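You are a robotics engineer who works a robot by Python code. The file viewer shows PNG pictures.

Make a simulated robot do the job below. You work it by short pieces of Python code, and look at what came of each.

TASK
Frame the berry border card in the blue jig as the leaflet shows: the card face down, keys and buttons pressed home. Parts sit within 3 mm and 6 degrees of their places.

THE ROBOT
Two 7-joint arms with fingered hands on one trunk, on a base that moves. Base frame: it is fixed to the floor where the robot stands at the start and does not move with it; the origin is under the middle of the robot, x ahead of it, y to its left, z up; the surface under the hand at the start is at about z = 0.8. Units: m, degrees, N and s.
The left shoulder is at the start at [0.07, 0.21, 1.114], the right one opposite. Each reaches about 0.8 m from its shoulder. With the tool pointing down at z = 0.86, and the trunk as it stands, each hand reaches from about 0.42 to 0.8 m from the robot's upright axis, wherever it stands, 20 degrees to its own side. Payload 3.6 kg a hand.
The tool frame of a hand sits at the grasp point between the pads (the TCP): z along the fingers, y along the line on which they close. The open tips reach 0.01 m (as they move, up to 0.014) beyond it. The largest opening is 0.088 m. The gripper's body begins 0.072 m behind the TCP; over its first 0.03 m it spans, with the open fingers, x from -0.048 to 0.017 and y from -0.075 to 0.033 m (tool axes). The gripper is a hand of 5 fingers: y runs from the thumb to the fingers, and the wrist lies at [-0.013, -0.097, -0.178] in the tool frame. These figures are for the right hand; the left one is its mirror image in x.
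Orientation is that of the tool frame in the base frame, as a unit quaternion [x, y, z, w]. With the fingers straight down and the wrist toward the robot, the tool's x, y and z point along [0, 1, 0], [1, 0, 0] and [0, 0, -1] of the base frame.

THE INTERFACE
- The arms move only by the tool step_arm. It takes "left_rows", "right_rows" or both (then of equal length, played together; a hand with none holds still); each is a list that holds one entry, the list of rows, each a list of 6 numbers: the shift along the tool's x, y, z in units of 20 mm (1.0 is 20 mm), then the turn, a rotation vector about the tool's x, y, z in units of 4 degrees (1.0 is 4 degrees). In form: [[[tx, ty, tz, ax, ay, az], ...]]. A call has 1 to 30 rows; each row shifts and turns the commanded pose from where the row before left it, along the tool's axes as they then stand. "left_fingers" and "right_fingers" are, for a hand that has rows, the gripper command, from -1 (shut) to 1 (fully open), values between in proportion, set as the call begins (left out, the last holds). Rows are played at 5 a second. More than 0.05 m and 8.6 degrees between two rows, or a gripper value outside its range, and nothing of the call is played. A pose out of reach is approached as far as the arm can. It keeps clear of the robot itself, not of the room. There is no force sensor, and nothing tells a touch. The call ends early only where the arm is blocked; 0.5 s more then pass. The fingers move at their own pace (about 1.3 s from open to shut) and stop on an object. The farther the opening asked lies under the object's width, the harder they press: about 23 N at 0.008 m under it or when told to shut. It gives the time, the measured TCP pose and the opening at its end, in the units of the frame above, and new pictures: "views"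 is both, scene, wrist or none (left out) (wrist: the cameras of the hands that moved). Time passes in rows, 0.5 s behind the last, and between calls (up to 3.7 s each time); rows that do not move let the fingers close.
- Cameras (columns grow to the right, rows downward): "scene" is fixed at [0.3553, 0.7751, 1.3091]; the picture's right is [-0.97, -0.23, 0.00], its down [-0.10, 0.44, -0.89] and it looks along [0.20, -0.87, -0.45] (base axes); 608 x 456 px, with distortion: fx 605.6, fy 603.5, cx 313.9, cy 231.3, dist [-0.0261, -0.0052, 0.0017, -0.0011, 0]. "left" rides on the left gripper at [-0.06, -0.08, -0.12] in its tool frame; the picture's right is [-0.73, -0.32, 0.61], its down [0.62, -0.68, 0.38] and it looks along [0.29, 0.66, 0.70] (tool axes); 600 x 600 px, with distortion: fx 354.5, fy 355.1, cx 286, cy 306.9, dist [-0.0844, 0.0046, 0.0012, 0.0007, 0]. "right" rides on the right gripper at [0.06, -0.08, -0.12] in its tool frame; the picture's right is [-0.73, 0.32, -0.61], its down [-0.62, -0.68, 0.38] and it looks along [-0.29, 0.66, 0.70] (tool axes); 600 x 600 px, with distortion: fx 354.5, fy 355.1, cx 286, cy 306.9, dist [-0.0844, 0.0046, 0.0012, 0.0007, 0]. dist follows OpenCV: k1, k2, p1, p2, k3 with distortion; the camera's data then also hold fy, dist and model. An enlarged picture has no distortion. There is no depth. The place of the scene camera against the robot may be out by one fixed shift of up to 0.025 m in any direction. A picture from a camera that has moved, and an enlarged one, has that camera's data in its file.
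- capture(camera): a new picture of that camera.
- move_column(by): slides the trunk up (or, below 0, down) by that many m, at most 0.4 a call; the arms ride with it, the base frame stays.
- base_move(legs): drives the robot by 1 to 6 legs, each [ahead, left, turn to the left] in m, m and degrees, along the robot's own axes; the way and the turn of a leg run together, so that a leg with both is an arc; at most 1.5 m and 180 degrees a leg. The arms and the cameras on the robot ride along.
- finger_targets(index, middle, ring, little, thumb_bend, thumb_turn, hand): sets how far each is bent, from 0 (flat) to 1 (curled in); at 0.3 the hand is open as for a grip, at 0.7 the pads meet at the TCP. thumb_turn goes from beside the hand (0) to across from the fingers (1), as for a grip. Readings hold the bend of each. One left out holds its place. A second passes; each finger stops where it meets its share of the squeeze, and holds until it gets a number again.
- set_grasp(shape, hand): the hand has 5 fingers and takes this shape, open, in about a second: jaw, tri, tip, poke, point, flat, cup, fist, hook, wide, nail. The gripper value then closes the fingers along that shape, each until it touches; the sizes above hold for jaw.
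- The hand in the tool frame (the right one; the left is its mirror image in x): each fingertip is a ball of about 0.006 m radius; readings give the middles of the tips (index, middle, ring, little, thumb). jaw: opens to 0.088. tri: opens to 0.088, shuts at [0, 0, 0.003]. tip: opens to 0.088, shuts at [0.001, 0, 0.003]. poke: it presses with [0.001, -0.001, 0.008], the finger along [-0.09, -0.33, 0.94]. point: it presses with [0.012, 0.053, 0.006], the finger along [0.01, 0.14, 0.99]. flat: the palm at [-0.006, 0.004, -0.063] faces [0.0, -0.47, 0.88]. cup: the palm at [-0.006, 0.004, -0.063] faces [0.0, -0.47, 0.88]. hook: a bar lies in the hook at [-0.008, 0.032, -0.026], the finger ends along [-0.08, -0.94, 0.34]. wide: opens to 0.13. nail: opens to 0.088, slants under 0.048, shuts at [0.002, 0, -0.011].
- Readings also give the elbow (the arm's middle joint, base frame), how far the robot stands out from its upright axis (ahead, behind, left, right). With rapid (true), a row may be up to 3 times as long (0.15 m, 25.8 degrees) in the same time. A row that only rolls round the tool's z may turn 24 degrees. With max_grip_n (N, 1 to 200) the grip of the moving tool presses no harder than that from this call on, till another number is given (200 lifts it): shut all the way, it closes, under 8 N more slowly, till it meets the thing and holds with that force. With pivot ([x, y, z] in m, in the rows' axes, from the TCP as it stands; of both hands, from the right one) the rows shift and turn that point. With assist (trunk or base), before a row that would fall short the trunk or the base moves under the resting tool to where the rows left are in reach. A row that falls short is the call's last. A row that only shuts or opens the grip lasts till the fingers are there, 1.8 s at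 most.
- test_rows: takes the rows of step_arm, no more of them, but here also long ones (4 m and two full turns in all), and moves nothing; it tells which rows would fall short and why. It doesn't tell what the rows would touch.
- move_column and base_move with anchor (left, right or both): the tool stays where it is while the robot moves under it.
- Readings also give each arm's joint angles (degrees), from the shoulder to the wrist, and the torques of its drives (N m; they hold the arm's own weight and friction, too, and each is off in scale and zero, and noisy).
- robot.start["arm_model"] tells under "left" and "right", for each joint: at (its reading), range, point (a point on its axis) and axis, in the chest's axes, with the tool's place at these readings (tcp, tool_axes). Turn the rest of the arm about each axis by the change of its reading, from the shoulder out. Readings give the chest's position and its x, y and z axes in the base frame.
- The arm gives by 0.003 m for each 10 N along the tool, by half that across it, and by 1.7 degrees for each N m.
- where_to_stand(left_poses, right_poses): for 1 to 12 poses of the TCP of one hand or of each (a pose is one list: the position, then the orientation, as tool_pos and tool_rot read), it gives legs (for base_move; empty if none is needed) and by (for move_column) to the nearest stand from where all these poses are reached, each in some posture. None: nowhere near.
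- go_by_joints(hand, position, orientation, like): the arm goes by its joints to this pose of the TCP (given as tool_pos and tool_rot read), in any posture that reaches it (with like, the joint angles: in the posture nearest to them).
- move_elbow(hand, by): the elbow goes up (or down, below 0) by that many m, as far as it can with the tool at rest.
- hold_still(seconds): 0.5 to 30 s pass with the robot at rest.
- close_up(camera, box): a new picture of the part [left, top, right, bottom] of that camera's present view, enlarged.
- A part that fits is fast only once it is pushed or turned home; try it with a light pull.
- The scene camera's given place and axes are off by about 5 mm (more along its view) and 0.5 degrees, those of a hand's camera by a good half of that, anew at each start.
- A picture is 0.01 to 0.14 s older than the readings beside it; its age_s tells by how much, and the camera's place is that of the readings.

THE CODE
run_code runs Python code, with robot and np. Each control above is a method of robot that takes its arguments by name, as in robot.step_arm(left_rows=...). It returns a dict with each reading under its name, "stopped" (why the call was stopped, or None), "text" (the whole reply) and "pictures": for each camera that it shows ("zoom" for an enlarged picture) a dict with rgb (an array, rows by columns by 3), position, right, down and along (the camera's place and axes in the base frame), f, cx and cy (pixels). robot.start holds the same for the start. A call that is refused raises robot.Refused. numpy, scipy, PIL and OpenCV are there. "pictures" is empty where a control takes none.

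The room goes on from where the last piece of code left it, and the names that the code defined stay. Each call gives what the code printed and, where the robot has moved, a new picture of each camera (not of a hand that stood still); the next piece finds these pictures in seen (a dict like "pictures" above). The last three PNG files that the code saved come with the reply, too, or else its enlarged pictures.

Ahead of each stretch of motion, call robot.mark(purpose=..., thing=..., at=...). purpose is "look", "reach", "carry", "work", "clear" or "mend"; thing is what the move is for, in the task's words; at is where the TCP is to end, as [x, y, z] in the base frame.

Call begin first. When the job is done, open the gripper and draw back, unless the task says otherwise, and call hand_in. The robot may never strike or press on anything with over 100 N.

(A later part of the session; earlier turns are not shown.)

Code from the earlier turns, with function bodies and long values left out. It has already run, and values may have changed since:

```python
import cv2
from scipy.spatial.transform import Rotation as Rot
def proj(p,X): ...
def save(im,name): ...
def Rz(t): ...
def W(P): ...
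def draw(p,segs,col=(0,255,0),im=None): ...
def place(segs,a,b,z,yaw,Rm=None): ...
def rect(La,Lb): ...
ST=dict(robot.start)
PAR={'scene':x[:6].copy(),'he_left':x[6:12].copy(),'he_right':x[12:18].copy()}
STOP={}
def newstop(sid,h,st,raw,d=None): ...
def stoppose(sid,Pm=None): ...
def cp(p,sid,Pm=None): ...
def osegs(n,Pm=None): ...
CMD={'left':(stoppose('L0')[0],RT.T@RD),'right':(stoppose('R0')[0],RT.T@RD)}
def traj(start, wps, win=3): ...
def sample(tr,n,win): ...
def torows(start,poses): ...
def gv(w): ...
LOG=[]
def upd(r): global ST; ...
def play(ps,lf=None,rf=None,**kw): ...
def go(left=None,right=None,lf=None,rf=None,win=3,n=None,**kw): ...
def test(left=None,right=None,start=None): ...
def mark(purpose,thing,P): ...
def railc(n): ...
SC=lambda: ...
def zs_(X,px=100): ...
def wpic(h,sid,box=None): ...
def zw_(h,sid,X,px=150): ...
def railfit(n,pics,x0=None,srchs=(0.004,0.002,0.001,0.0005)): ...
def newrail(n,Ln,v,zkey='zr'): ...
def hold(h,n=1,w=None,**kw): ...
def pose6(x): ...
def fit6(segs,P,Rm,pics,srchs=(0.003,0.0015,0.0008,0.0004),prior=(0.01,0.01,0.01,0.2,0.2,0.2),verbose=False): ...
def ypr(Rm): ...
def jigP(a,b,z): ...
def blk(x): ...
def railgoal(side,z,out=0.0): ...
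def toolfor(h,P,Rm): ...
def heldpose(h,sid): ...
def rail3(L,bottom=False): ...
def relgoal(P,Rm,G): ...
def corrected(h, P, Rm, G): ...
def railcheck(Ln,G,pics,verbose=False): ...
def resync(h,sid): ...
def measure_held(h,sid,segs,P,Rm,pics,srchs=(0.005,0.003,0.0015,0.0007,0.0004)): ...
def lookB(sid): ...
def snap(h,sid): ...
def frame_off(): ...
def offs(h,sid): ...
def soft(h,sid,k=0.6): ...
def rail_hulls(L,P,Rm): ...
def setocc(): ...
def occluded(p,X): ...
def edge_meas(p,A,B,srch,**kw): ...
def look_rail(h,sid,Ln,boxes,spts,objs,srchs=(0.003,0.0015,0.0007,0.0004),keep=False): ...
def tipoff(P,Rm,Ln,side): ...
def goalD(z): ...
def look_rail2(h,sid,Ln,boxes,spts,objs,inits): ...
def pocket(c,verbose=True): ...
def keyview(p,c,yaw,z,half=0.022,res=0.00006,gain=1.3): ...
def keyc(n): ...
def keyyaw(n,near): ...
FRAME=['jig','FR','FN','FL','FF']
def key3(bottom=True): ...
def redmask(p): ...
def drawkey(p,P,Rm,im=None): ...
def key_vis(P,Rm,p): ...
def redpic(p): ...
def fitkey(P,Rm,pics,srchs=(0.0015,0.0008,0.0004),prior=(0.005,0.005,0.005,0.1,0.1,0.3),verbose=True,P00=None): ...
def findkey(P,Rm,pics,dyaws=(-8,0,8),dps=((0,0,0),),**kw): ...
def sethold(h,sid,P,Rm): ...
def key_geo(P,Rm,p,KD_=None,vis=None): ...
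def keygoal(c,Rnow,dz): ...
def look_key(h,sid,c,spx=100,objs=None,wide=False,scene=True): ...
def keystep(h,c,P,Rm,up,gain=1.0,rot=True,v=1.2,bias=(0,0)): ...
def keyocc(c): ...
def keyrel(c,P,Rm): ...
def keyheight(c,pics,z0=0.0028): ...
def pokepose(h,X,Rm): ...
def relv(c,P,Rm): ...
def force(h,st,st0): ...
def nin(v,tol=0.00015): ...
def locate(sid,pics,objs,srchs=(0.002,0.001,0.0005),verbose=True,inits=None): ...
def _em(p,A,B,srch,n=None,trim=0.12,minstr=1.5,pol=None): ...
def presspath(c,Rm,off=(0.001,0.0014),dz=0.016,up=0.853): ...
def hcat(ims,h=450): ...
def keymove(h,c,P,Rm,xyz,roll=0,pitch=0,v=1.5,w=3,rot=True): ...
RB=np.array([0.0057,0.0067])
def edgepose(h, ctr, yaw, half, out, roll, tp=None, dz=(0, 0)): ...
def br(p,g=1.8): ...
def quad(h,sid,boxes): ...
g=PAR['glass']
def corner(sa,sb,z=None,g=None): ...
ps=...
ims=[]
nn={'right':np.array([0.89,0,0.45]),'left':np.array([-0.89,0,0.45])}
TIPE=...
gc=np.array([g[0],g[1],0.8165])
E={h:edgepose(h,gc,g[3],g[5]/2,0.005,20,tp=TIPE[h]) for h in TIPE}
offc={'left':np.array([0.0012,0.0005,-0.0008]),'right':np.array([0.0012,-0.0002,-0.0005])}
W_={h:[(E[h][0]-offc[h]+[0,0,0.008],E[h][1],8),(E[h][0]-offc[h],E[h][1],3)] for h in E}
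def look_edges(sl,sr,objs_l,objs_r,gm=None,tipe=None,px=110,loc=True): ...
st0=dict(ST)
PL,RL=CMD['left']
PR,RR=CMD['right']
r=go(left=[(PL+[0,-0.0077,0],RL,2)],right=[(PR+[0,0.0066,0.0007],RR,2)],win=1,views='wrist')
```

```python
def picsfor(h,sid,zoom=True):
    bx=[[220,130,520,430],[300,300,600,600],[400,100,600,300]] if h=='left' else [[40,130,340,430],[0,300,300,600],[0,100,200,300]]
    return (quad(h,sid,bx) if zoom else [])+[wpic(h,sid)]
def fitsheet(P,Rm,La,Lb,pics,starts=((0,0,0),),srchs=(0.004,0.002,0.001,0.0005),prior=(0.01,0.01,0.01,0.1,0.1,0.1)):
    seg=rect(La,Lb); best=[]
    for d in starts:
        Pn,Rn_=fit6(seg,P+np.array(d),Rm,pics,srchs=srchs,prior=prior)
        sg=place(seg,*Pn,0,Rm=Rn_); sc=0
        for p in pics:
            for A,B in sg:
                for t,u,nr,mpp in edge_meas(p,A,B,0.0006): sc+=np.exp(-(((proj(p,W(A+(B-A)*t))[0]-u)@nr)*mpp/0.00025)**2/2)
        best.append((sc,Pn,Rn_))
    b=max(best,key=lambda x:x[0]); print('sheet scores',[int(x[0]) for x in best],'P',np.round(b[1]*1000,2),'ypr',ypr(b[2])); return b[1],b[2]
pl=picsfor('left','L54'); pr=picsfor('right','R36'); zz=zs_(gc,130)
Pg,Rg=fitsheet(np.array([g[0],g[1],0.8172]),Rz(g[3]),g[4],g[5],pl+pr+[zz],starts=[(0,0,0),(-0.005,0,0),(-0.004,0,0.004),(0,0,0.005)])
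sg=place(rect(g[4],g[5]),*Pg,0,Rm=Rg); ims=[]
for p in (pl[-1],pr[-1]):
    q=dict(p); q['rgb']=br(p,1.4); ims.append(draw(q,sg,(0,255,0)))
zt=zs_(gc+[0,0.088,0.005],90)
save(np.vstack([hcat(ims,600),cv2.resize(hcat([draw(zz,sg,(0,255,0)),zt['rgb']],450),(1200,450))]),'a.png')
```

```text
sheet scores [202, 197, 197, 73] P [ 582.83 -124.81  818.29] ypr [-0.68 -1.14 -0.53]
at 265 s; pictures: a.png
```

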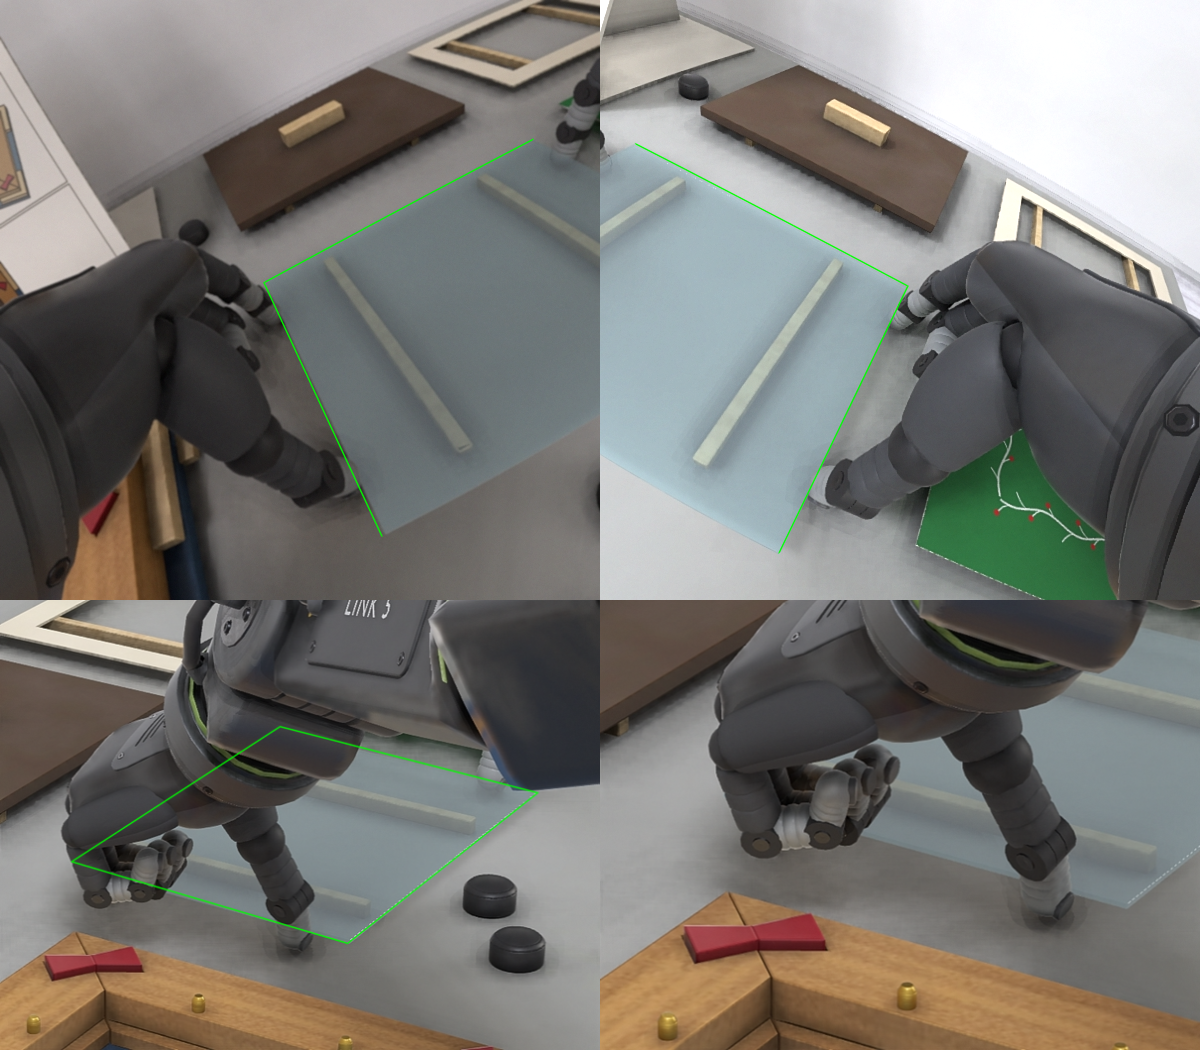

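```python
PL,RL=CMD['left']; PR,RR=CMD['right']
mark('carry','glass',PR+[0,0,0.012])
r=go(left=[(PL+[0,0,0.012],RL,3)],right=[(PR+[0,0,0.012],RR,3)],win=2,views='wrist')
for h in ('left','right'): print(h,np.round(force(h,ST,st0)[0],1),ST[h+'_fingertips'][0],ST[h+'_fingertips'][4])
newstop('L55','left',ST,r['pictures']['left']); newstop('R37','right',ST,r['pictures']['right'])
look_edges('L55','R37',['back','handle','mat','matw','FR','FF','jig'],['back','handle','mat','matw','card'])
pl=picsfor('left','L55'); pr=picsfor('right','R37'); zz=zs_(gc+[0,0,0.01],130)
Pg,Rg=fitsheet(Pg+[0,0,0.012],Rg,g[4],g[5],pl+pr+[zz],starts=[(0,0,0),(0,0,-0.003)])
```

```text
left cmd [586.1 -32.1 831.2] d [ 0.8  1.  -2.8] dr [ 0.33 -0.02  0.06] w 71.2 q [ 61 -12 -92  48  43 -36  64]
right cmd [ 587.8 -218.2  830.9] d [ 1.9 -2.3 -0.4] dr [-0.33 -0.02  0.01] w 70.2 q [ 60  78 -99  98  30 -18  90]
left [ 2.4  2.7 -2.4] [-0.0004, 0.0396, 0.0039] [-0.002, -0.0472, 0.0015]
right [-3.8 -4.6  1.1] [0.0005, 0.0398, 0.0032] [0.0013, -0.0476, 0.0006]
L55 scores [168, 168, 36, 168] true-cmd [ 0.75  1.28 -2.11] [ 0.27 -0.02 -0.02] true-read [-0.02  0.28  0.74]
left tips a [ 49.2 -50.1] gap [-1.92 -1.89] z-mid [10.22 10.18]
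R37 scores [133, 123, 131, 128] true-cmd [ 0.7  -1.16 -0.6 ] [-0.23  0.01  0.05] true-read [-1.19  1.09 -0.2 ]
right tips a [ 49.6 -50.6] gap [-0.68 -0.59] z-mid [12.1  12.13]
sheet scores [240, 239] P [ 582.57 -125.72  829.78] ypr [-0.14 -1.58 -0.37]
at 274 s; pictures: scene, right, left, a.png
```

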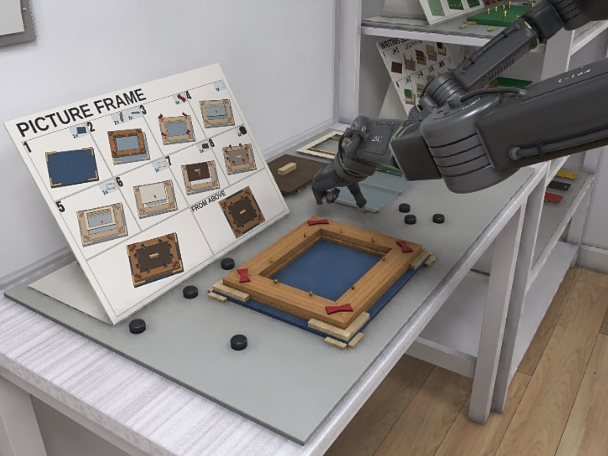

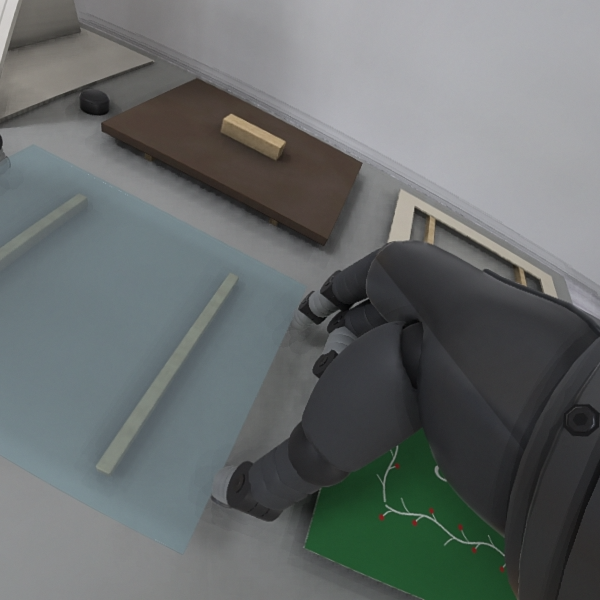

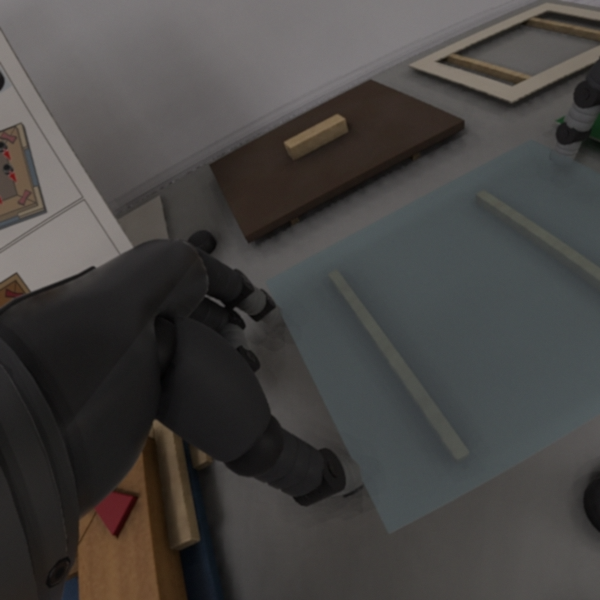

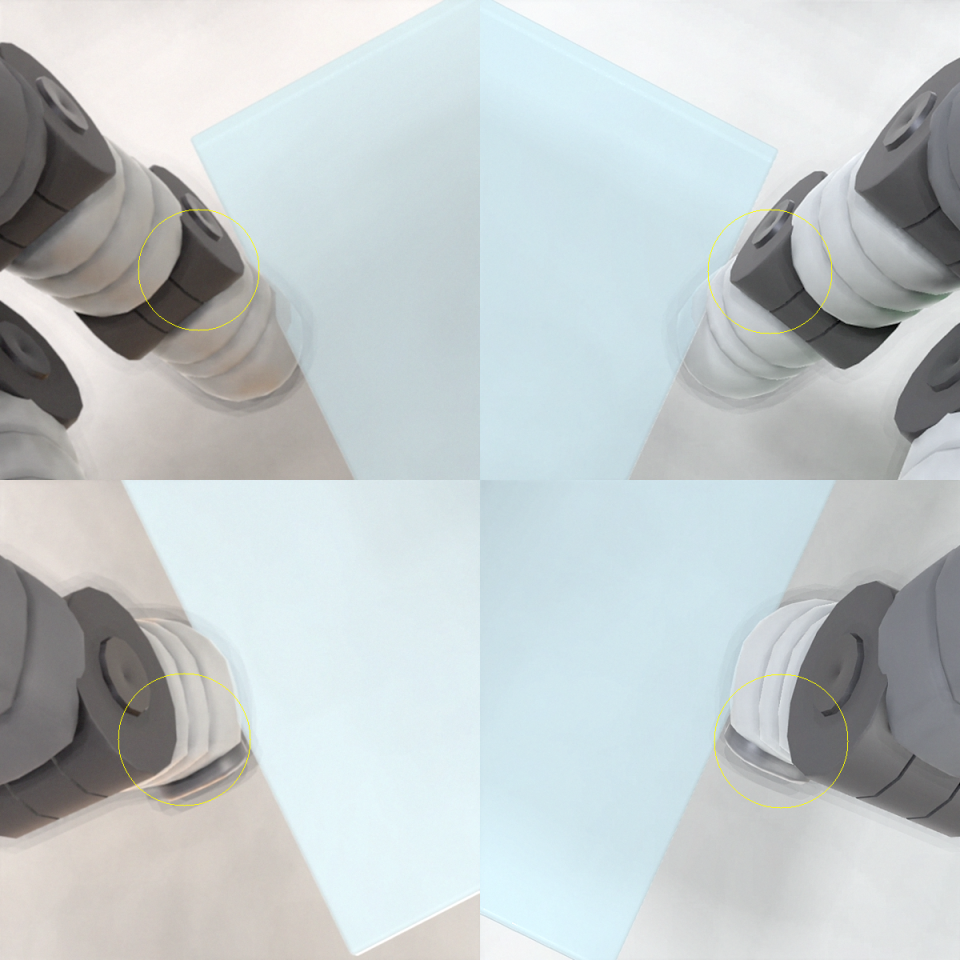

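```python
ims=[]
for h in ('left','right'):
    raw=robot.capture(camera=h); print(raw['clock'],raw.get(h+'_fingertips'),raw.get(h+'_width'),raw.get(h+'_bend'))
    old=(pl if h=='left' else pr)[-1]['rgb']; new=raw['pictures'][h]['rgb']
    ims.append(np.clip(abs(new.astype(int)-old)*6,0,255).astype(np.uint8))
save(np.hstack(ims),'a.png')
for _,s in LOG[-4:]: print(s['clock'],s['left_bend'],s['right_bend'],s['left_width'],s['right_width'])
```

```text
Traceback (most recent call last):
  File "code140", line 3, in <module>
    raw=robot.capture(camera=h); print(raw['clock'],raw.get(h+'_fingertips'),raw.get(h+'_width'),raw.get(h+'_bend'))
                                       ~~~^^^^^^^^^
KeyError: 'clock'
at 276 s; pictures: none, as the robot has not moved
```

```python
ims=[]
for h in ('left','right'):
    raw=robot.capture(camera=h)
    old=(pl if h=='left' else pr)[-1]['rgb']; new=raw['pictures'][h]['rgb']
    ims.append(np.clip(abs(cv2.GaussianBlur(new,(0,0),1).astype(int)-cv2.GaussianBlur(old,(0,0),1))*8,0,255).astype(np.uint8))
save(np.hstack(ims),'a.png'); print(raw['text'][:300])
for _,s in LOG[-4:]: print(s['clock'],s['left_bend'],s['right_bend'],s['left_width'],s['right_width'])
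```

```text
taken
238.3 [0.31, 0.93, 0.95, 0.96, 0.34, 0.98] [0.32, 0.93, 0.95, 0.97, 0.34, 0.98] 0.0778 0.0771
249.6 [0.31, 0.93, 0.95, 0.96, 0.34, 0.98] [0.32, 0.93, 0.95, 0.97, 0.34, 0.98] 0.0778 0.0771
255.9 [0.31, 0.93, 0.95, 0.96, 0.34, 0.98] [0.32, 0.93, 0.95, 0.97, 0.34, 0.98] 0.0778 0.0767
267.0 [0.38, 0.93, 0.95, 0.96, 0.38, 0.99] [0.38, 0.93, 0.95, 0.97, 0.38, 0.99] 0.0712 0.0702
at 278 s; pictures: a.png
```

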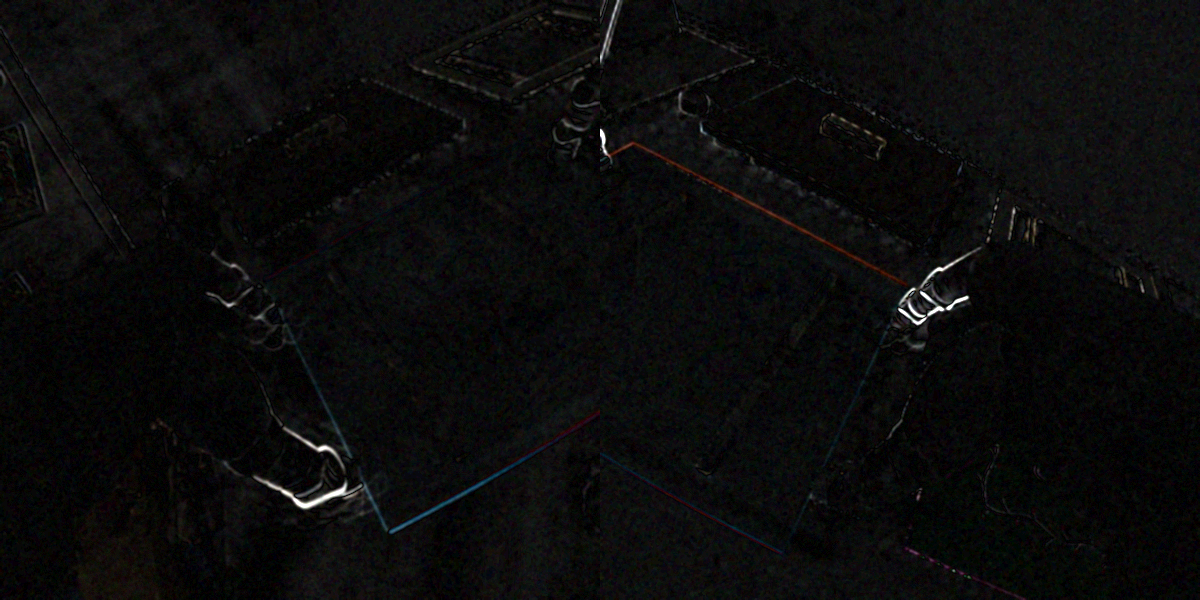

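```python
def opening(verbose=True):
    w=PAR['rp'][0]; m={n:np.r_[PAR[n][:2],0]+Rz(PAR[n][2])@np.array([w,0,0]) for n in FRAME[1:]}
    yaw=np.mean([(PAR[n][2]+np.pi/4)%(np.pi/2)-np.pi/4 for n in m]); Rr=Rz(yaw); q={n:m[n]@Rr for n in m}
    c=Rr@np.array([(q['FF'][0]+q['FN'][0])/2,(q['FL'][1]+q['FR'][1])/2,0]); c[2]=PAR['zf'][0]
    if verbose: print('opening',np.round(c*1000,2),'yaw %.2f'%np.degrees(yaw),'size %.2f x %.2f'%((q['FF'][0]-q['FN'][0])*1000,(q['FL'][1]-q['FR'][1])*1000),[round(np.degrees((PAR[n][2]+np.pi/4)%(np.pi/2)-np.pi/4),2) for n in m])
    return c,yaw
OC,OY=opening()
def both(P,Rm,Pn,Rn_,sq=0.0,base=None):
    base=base or CMD; dR=Rn_@Rm.T; out={}
    for h,s in (('left',-1),('right',1)):
        out[h]=(Pn+dR@(base[h][0]-P)+Rn_@np.array([0,s*sq/2,0]),dR@base[h][1])
    return out
def bothpath(P,Rm,wps,n,win=3,sq=0.0):
    # wps: poses of the held sheet; both hands get the same timing
    tr=sample(traj((P,Rm),wps),n,win); ps={'left':[],'right':[]}
    for i,(Pn,Rn_) in enumerate(tr):
        o=both(P,Rm,Pn,Rn_,sq*min(1,(i+1)/4))
        for h in ps: ps[h].append(o[h])
    return ps
Rgoal=Rz(OY); Pup=Pg+[-0.004,0.012,0.031]; Pend=OC+[0,0,0.0215]
ps1=bothpath(Pg,Rg,[(Pg+[0,0,0.016],Rg,5),(Pup,Rgoal,6)],8,2,sq=0.001)
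mark('carry','glass',both(Pg,Rg,Pend,Rgoal)['right'][0])
sv=dict(CMD); CMD.update({h:ps1[h][-1] for h in ps1}); ps2=bothpath(Pup,Rgoal,[(Pend+[0.004,-0.012,0.006],Rgoal,11),(Pend,Rgoal,6)],30,3); CMD.update(sv)
rr=robot.test_rows(**{h+'_rows':[torows(CMD[h],(ps1[h]+ps2[h])[1::2])] for h in ps1}); print(rr['text'][:200])
assert 'every row is in reach' in rr['text']
r=play(ps1); r=play(ps2,views='both')
print(ST['left_bend'],ST['right_bend'])
newstop('L56','left',ST,r['pictures']['left']); newstop('R38','right',ST,r['pictures']['right'])
save(zs_(OC+[0,0,0.02],220)['rgb'],'a.png')
```

```text
opening [491.04 169.4  834.65] yaw 0.35 size 134.43 x 177.90 [np.float64(0.42), np.float64(0.19), np.float64(0.45), np.float64(0.32)]
every row is in reach
left fingertips at the last pose, as now bent (base frame): [[0.59, 0.069, 0.854], [0.557, 0.105, 0.893], [0.56, 0.12, 0.895], [0.562, 0.13, 0.897], [0.508, 0.099, 0.858]]
right 
left cmd [581.4 -20.6 862.8] d [ 0.2  0.6 -1.7] dr [ 0.25 -0.14  0.08] w 71.8 q [ 64  -7 -90  57  44 -43  65]
right cmd [ 584.6 -205.6  861.1] d [ 2.  -1.4 -1.7] dr [-0.12 -0.08 -0.07] w 69.4 q [  66   80 -100  102   42  -23   80]
left cmd [493.8 262.5 858.1] d [-1.1  1.1 -0.4] dr [ 0.16 -0.1  -0.09] w 70.6 q [ 65  41 -92  91  59 -33  47]
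right cmd [497.1  77.5 856.5] d [-0.  -0.5 -1.6] dr [-0.23 -0.03  0.03] w 68.4 q [ 61  42 -95 113  18 -66 114]
[0.37, 0.93, 0.95, 0.96, 0.38, 0.99] [0.38, 0.93, 0.95, 0.97, 0.38, 0.99]
at 287 s; pictures: scene, right, left, a.png
```

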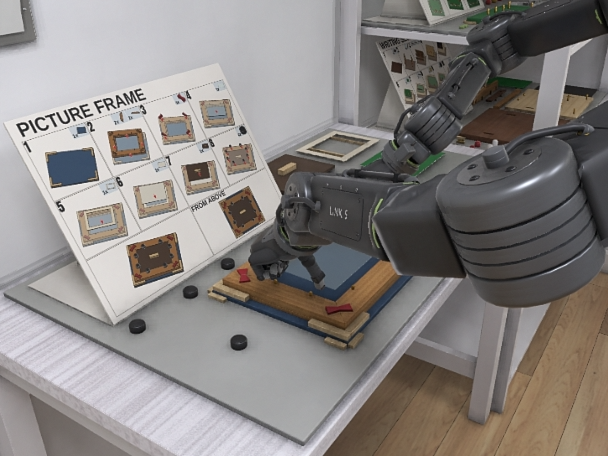

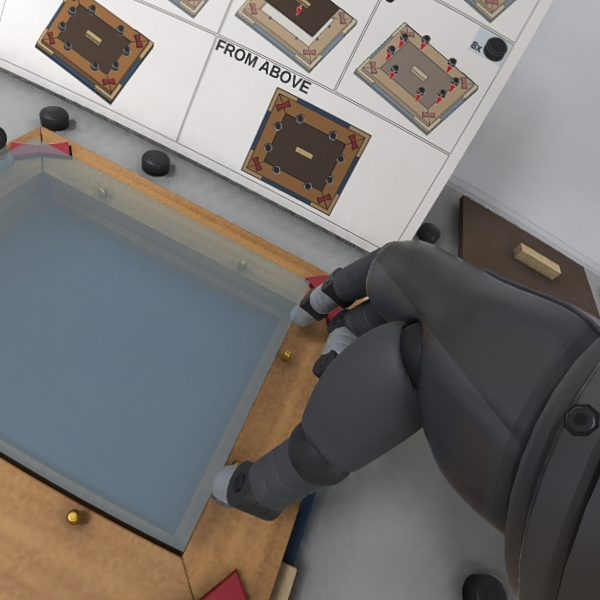

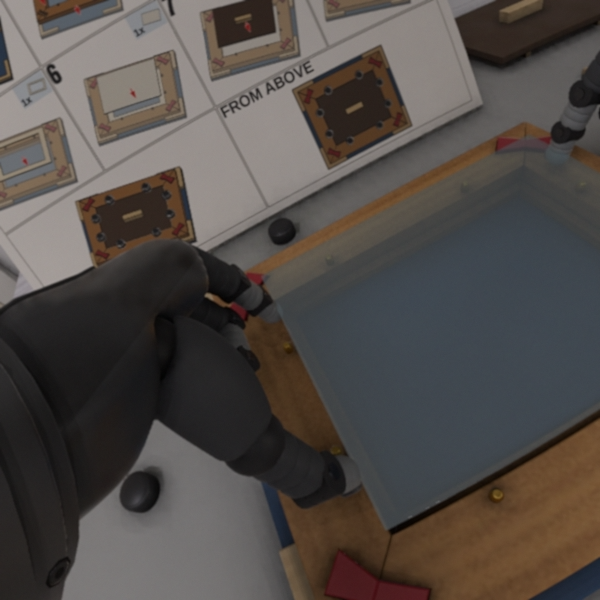

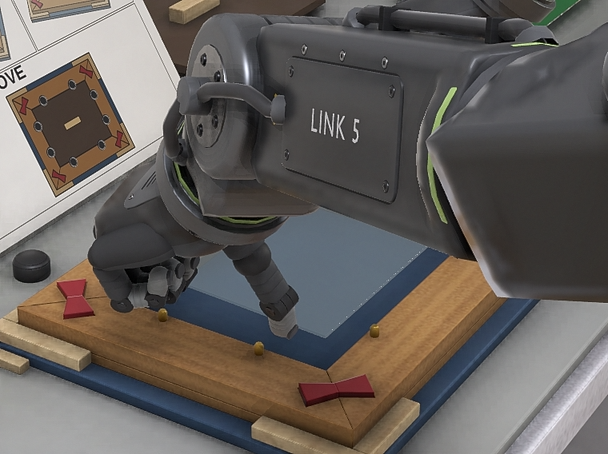

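```python
def look_sheet(sl,sr,P,Rm,La,Lb,starts=((0,0,0),(0,0,-0.002),(0,0,0.002)),scene=True,srchs=(0.003,0.0015,0.0008,0.0005)):
    pics=[];show=[]
    for h,sid in (('left',sl),('right',sr)):
        if sid is None: continue
        pp_=picsfor(h,sid); locate(sid,pp_,FRAME[1:]); pp_=[cp(p,sid) for p in pp_]; pics+=pp_; show+=[pp_[0],pp_[1]]
    if scene: pics.append(zs_(OC+[-0.05,0.06,0.012],110))
    P,Rm=fitsheet(P,Rm,La,Lb,pics,starts=starts,srchs=srchs)
    print('rel. to opening',np.round((P-OC)@Rz(OY)*1000,2),'ypr',ypr(Rz(-OY)@Rm))
    sg=place(rect(La,Lb),*P,0,Rm=Rm); fr=sum([osegs(n) for n in FRAME[1:]],[]); ims=[]
    for p in show:
        q=dict(p); q['rgb']=br(p,1.5 if STOP[p['sid']]['h']=='left' else 1.1); ims.append(draws(q,sg,(0,255,0),draws(q,fr,(0,255,255))))
    save(np.vstack([hcat(ims[0::2],480),hcat(ims[1::2],480)]),'a.png'); return P,Rm
def draws(p,segs,col,im=None):
    im=np.ascontiguousarray(p['rgb'].copy()) if im is None else im
    for A,B in segs:
        X=W(A+(B-A)*np.linspace(0,1,40)[:,None]); uv=proj(p,X); ok=((X-p['position'])@np.array(p['along'])>0.02)&(abs(uv-300).max(1)<450)
        for i in range(0,39,2):
            if ok[i] and ok[i+1]: cv2.line(im,tuple(int(v) for v in np.round(uv[i]*16)),tuple(int(v) for v in np.round(uv[i+1]*16)),col,1,cv2.LINE_AA,4)
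    return im
Pg,Rg=look_sheet('L56','R38',Pend,Rgoal,g[4],g[5])
```

```text
L56 scores [184, 90, 194, 95] true-cmd [-1.49  1.21 -1.79] [ 0.2  -0.01 -0.11] true-read [-0.39  0.12 -1.36]
R38 scores [222, 161, 216, 222] true-cmd [-0.62 -1.01 -1.43] [-0.17  0.02  0.07] true-read [-0.58 -0.46  0.18]
sheet scores [230, 231, 223] P [490.18 169.77 855.07] ypr [ 0.56 -3.42  0.36]
rel. to opening [-0.86  0.38 20.43] ypr [ 0.22 -3.42  0.36]
at 294 s; pictures: a.png
```

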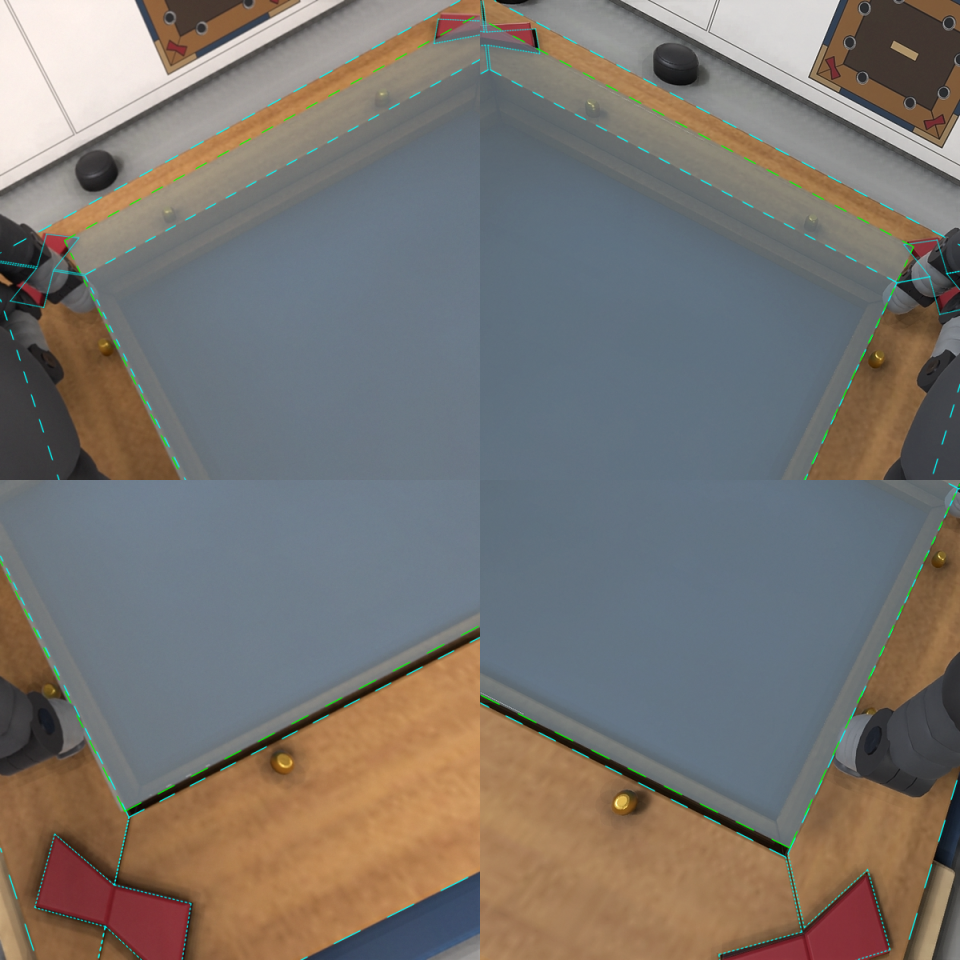

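```python
sg=place(rect(g[4],g[5]),*Pg,0,Rm=Rg); fr=sum([osegs(n) for n in FRAME[1:]],[])
z1=zs_(OC+[-0.045,0.088,0.014],70); z2=zs_(OC+[0.045,0.088,0.018],70)
ims=[wpic('left','L56',[230,270,320,360]),wpic('right','R38',[260,270,350,360]),wpic('left','L56',[300,430,400,530]),wpic('right','R38',[180,440,280,540])]
save(np.vstack([hcat([draws(z1,sg,(0,255,0)),draws(z2,sg,(0,255,0))],600)[:,:1600],hcat([br(ims[0],1.8),br(ims[1],1.2),br(ims[2],1.8),br(ims[3],1.2)],400)]),'a.png')
```

```text
at 296 s; pictures: a.png
```

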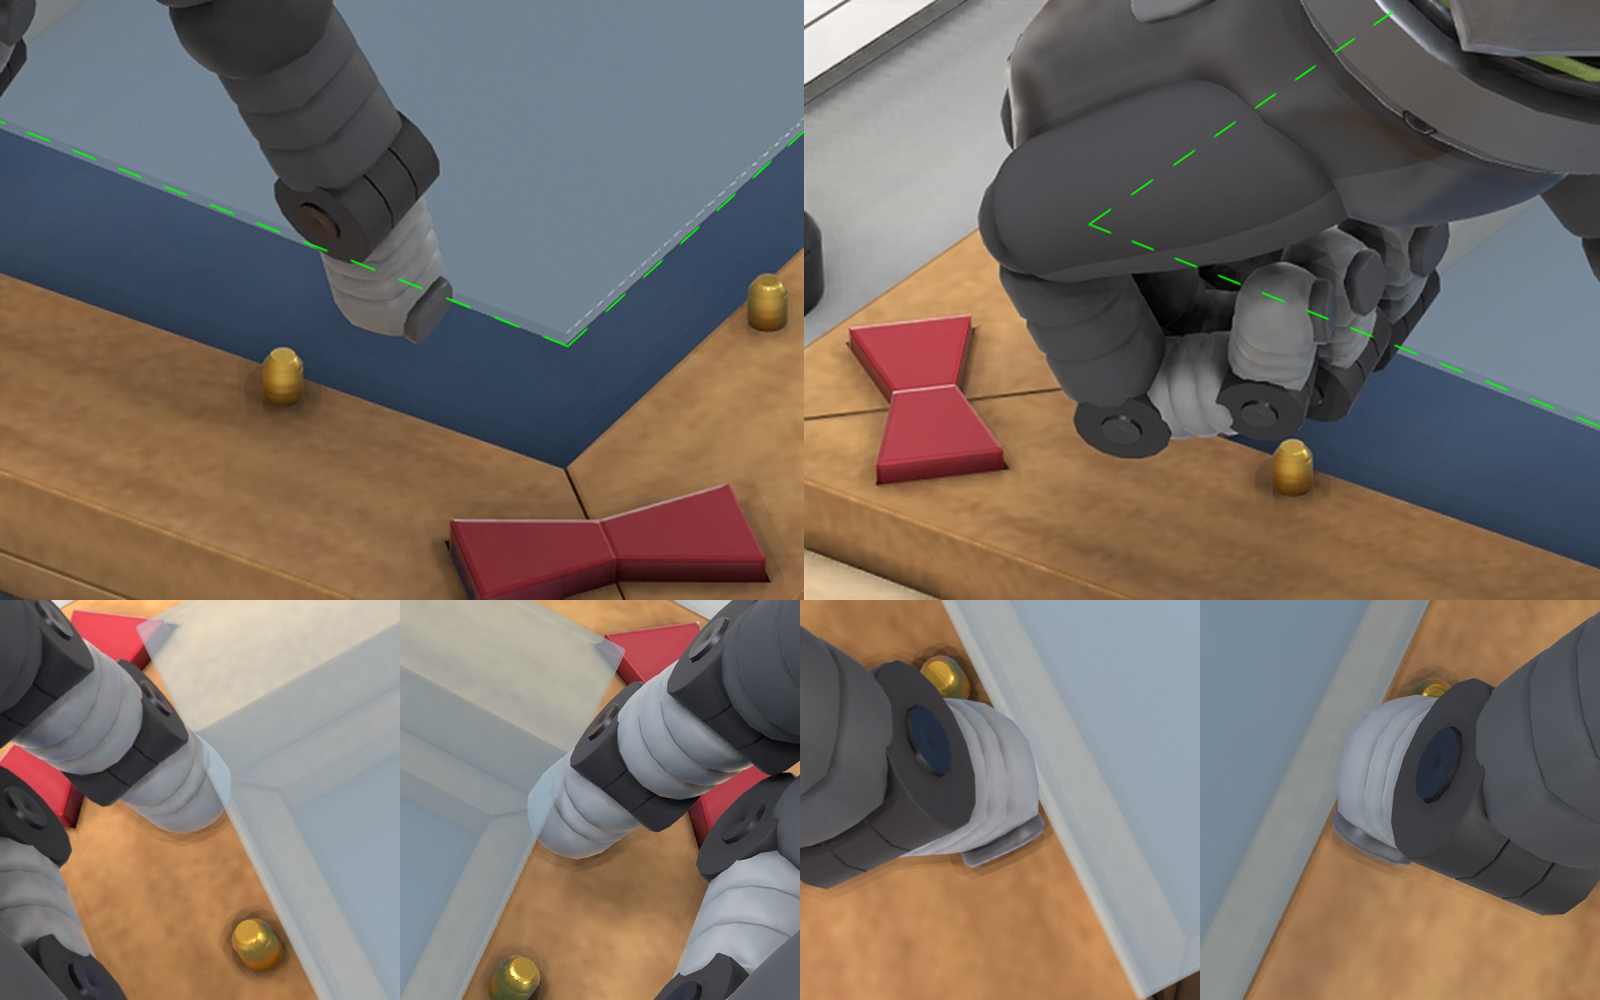

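```python
Pn=OC+Rz(OY)@np.array([0.0002,0,0.0097]); Rn_=Rz(-np.radians(0.22))@Rg
ps=bothpath(Pg,Rg,[(Pn,Rn_,3)],5,2)
mark('carry','glass',ps['right'][-1][0])
r=play(ps,views='wrist')
newstop('L57','left',ST,r['pictures']['left']); newstop('R39','right',ST,r['pictures']['right'])
Pg,Rg=look_sheet('L57','R39',Pn,Rn_,g[4],g[5],starts=((0,0,0),(0,0,-0.0015)))
z1=zs_(OC+[-0.045,0.088,0.008],70); save(draws(z1,place(rect(g[4],g[5]),*Pg,0,Rm=Rg),(0,255,0)),'b.png')
```

```text
left cmd [495.2 262.1 847.4] d [-1.3  1.5 -2.2] dr [ 0.22 -0.02  0.03] w 70.9 q [ 64  40 -92  89  59 -32  46]
right cmd [497.8  77.1 845.8] d [ 0.7 -0.9 -1.1] dr [-0.29 -0.12  0.24] w 71.3 q [ 60  42 -95 111  17 -65 115]
L57 scores [216, 186, 216, 218] true-cmd [-1.27  1.4  -2.16] [ 0.21 -0.    0.08] true-read [-0.01 -0.1   0.04]
R39 scores [190, 191, 176, 190] true-cmd [ 0.16 -1.02 -0.93] [-0.11 -0.08  0.33] true-read [-0.54 -0.11  0.15]
sheet scores [237, 236] P [491.47 169.77 843.99] ypr [ 0.02 -4.51 -0.09]
rel. to opening [0.44 0.37 9.34] ypr [-0.32 -4.51 -0.09]
at 304 s; pictures: scene, right, left, a.png, b.png
```

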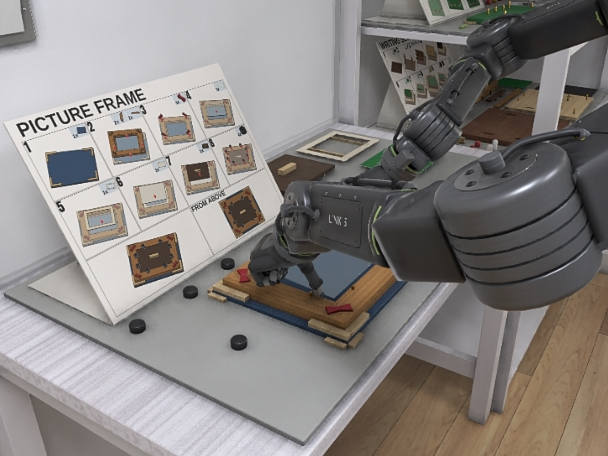

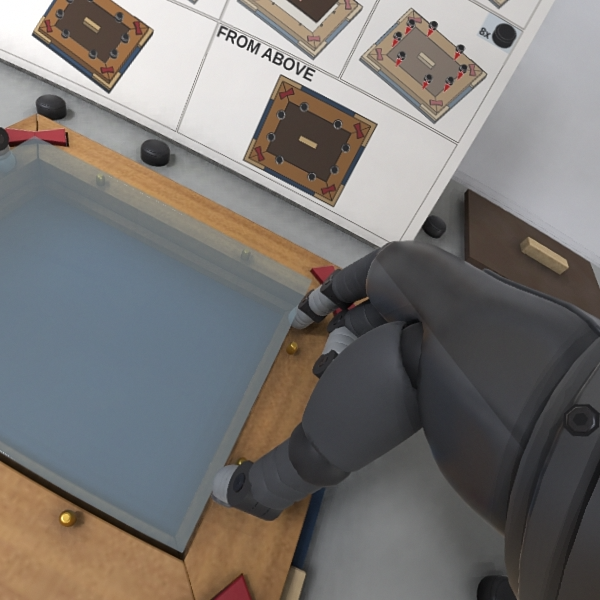

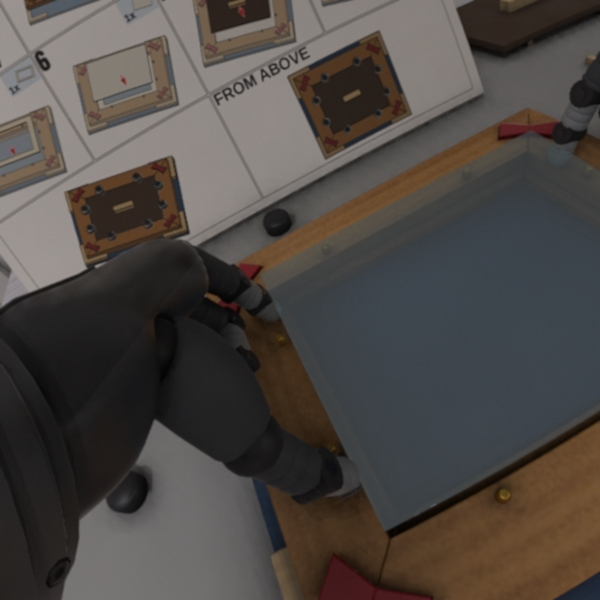

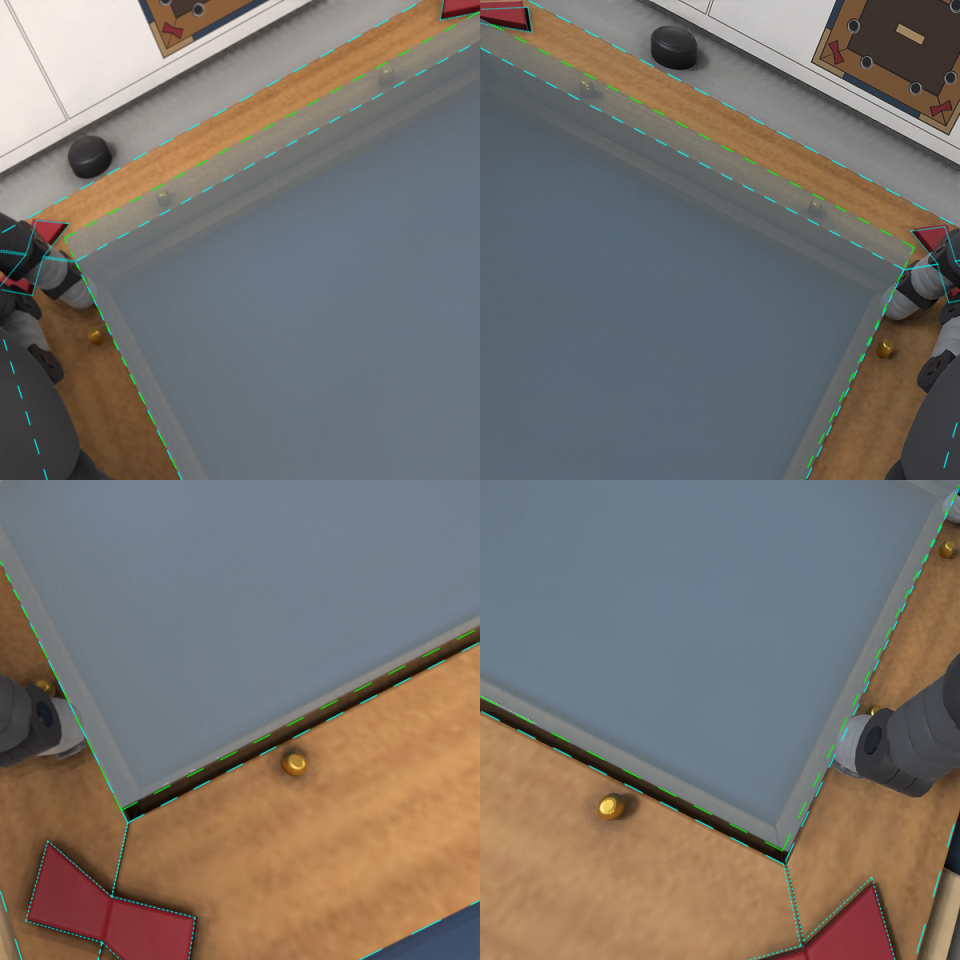

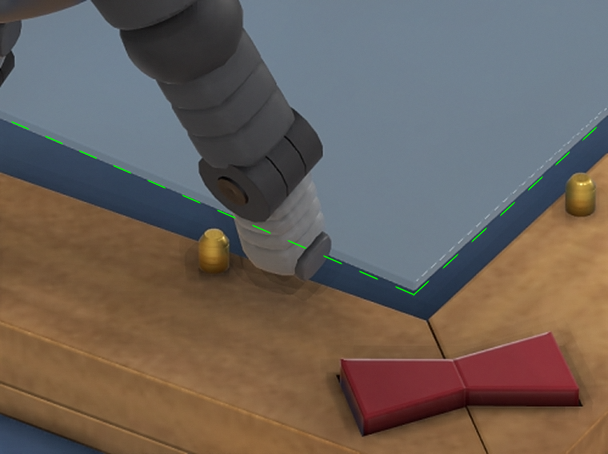

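```python
PL,RL=CMD['left']; PR,RR=CMD['right']; d=np.array([-0.0012,-0.0003,-0.0015])
mark('carry','glass',PR+d+[0,-0.006,0])
r=go(left=[(PL+d,RL,1),(PL+d+[0,0.0065,0],RL,0.9)],right=[(PR+d,RR,1),(PR+d+[0,-0.0065,0],RR,0.9)],win=1,views='both')
newstop('L58','left',ST,r['pictures']['left']); newstop('R40','right',ST,r['pictures']['right'])
z1=zs_(OC+[-0.02,0.05,0.0],130); save(z1['rgb'],'a.png')
```

```text
left cmd [494.  268.3 845.9] d [-2.2 -0.6 -1.6] dr [ 0.24 -0.18  0.05] w 75.9 q [ 64  40 -92  88  60 -31  45]
right cmd [496.6  70.3 844.3] d [1.3 1.  0.4] dr [-0.24 -0.44  0.18] w 77.0 q [ 59  43 -95 112  17 -64 115]
at 308 s; pictures: scene, right, left, a.png
```

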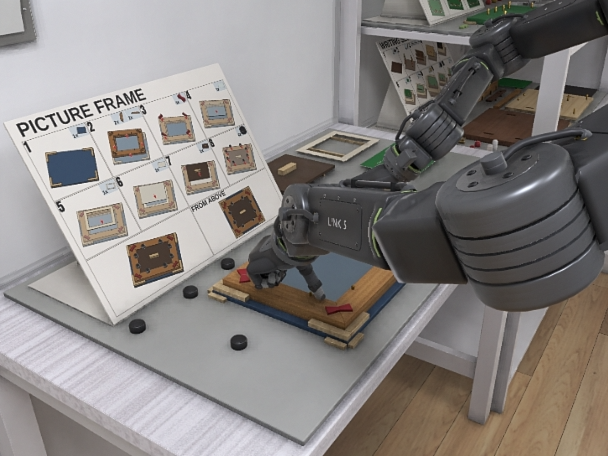

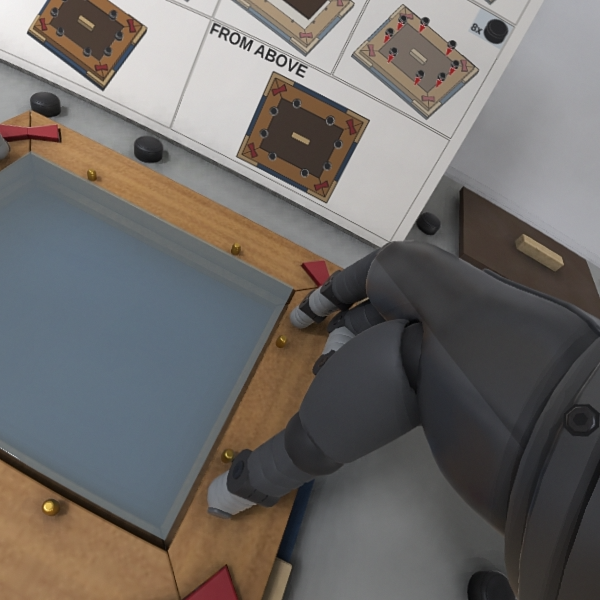

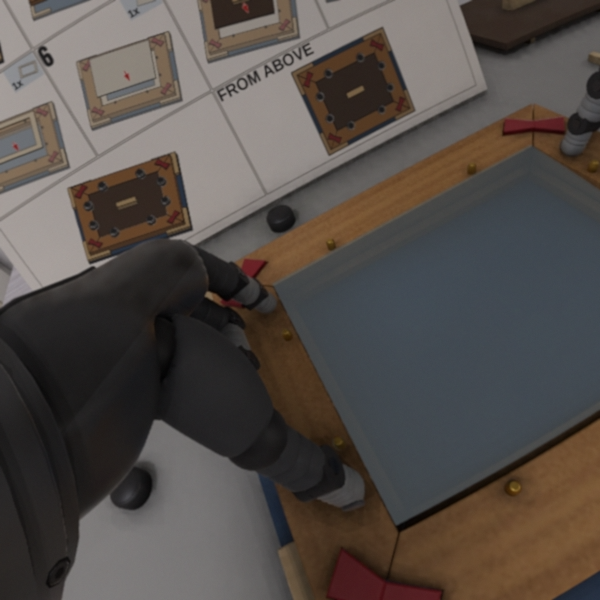

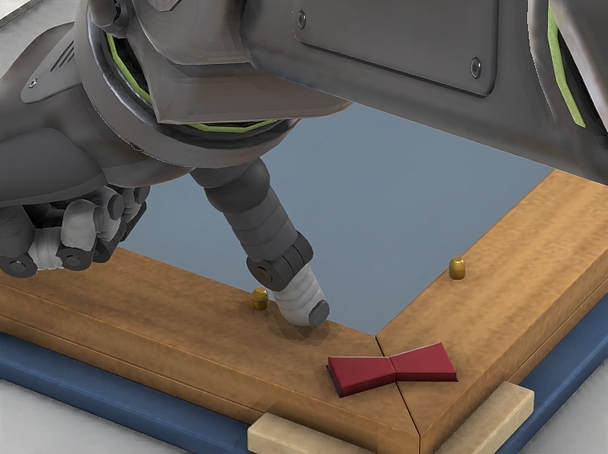

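```python
P0=OC+[0.002,0,-0.005]; R0=Rz(OY)@Rot.from_euler('y',-5.2,degrees=True).as_matrix()
Pg,Rg=look_sheet('L58','R40',P0,R0,g[4],g[5],starts=((0,0,0),),scene=False,srchs=(0.002,0.001,0.0005))
ims=[zw_('left','L58',OC+[0.067,0.088,0],70),zw_('right','R40',OC+[0.067,-0.088,0],70),zw_('left','L58',OC+[-0.067,0.088,0],90),zw_('right','R40',OC+[-0.067,-0.088,0],90)]
save(hcat([br(ims[0],1.9),br(ims[1],1.3),br(ims[2],1.9),br(ims[3],1.3)],450),'b.png')
```

```text
L58 scores [156, 148, 122, 166] true-cmd [-1.56 -0.58 -0.71] [ 0.24 -0.13  0.11] true-read [0.67 0.01 0.88]
R40 scores [213, 206, 213, 202] true-cmd [ 0.67  0.1  -0.1 ] [-0.13 -0.32  0.21] true-read [-0.59 -0.9  -0.52]
sheet scores [205] P [491.89 170.64 830.43] ypr [ 0.53 -5.36 -0.53]
rel. to opening [ 0.86  1.24 -4.21] ypr [ 0.18 -5.36 -0.53]
at 315 s; pictures: a.png, b.png
```

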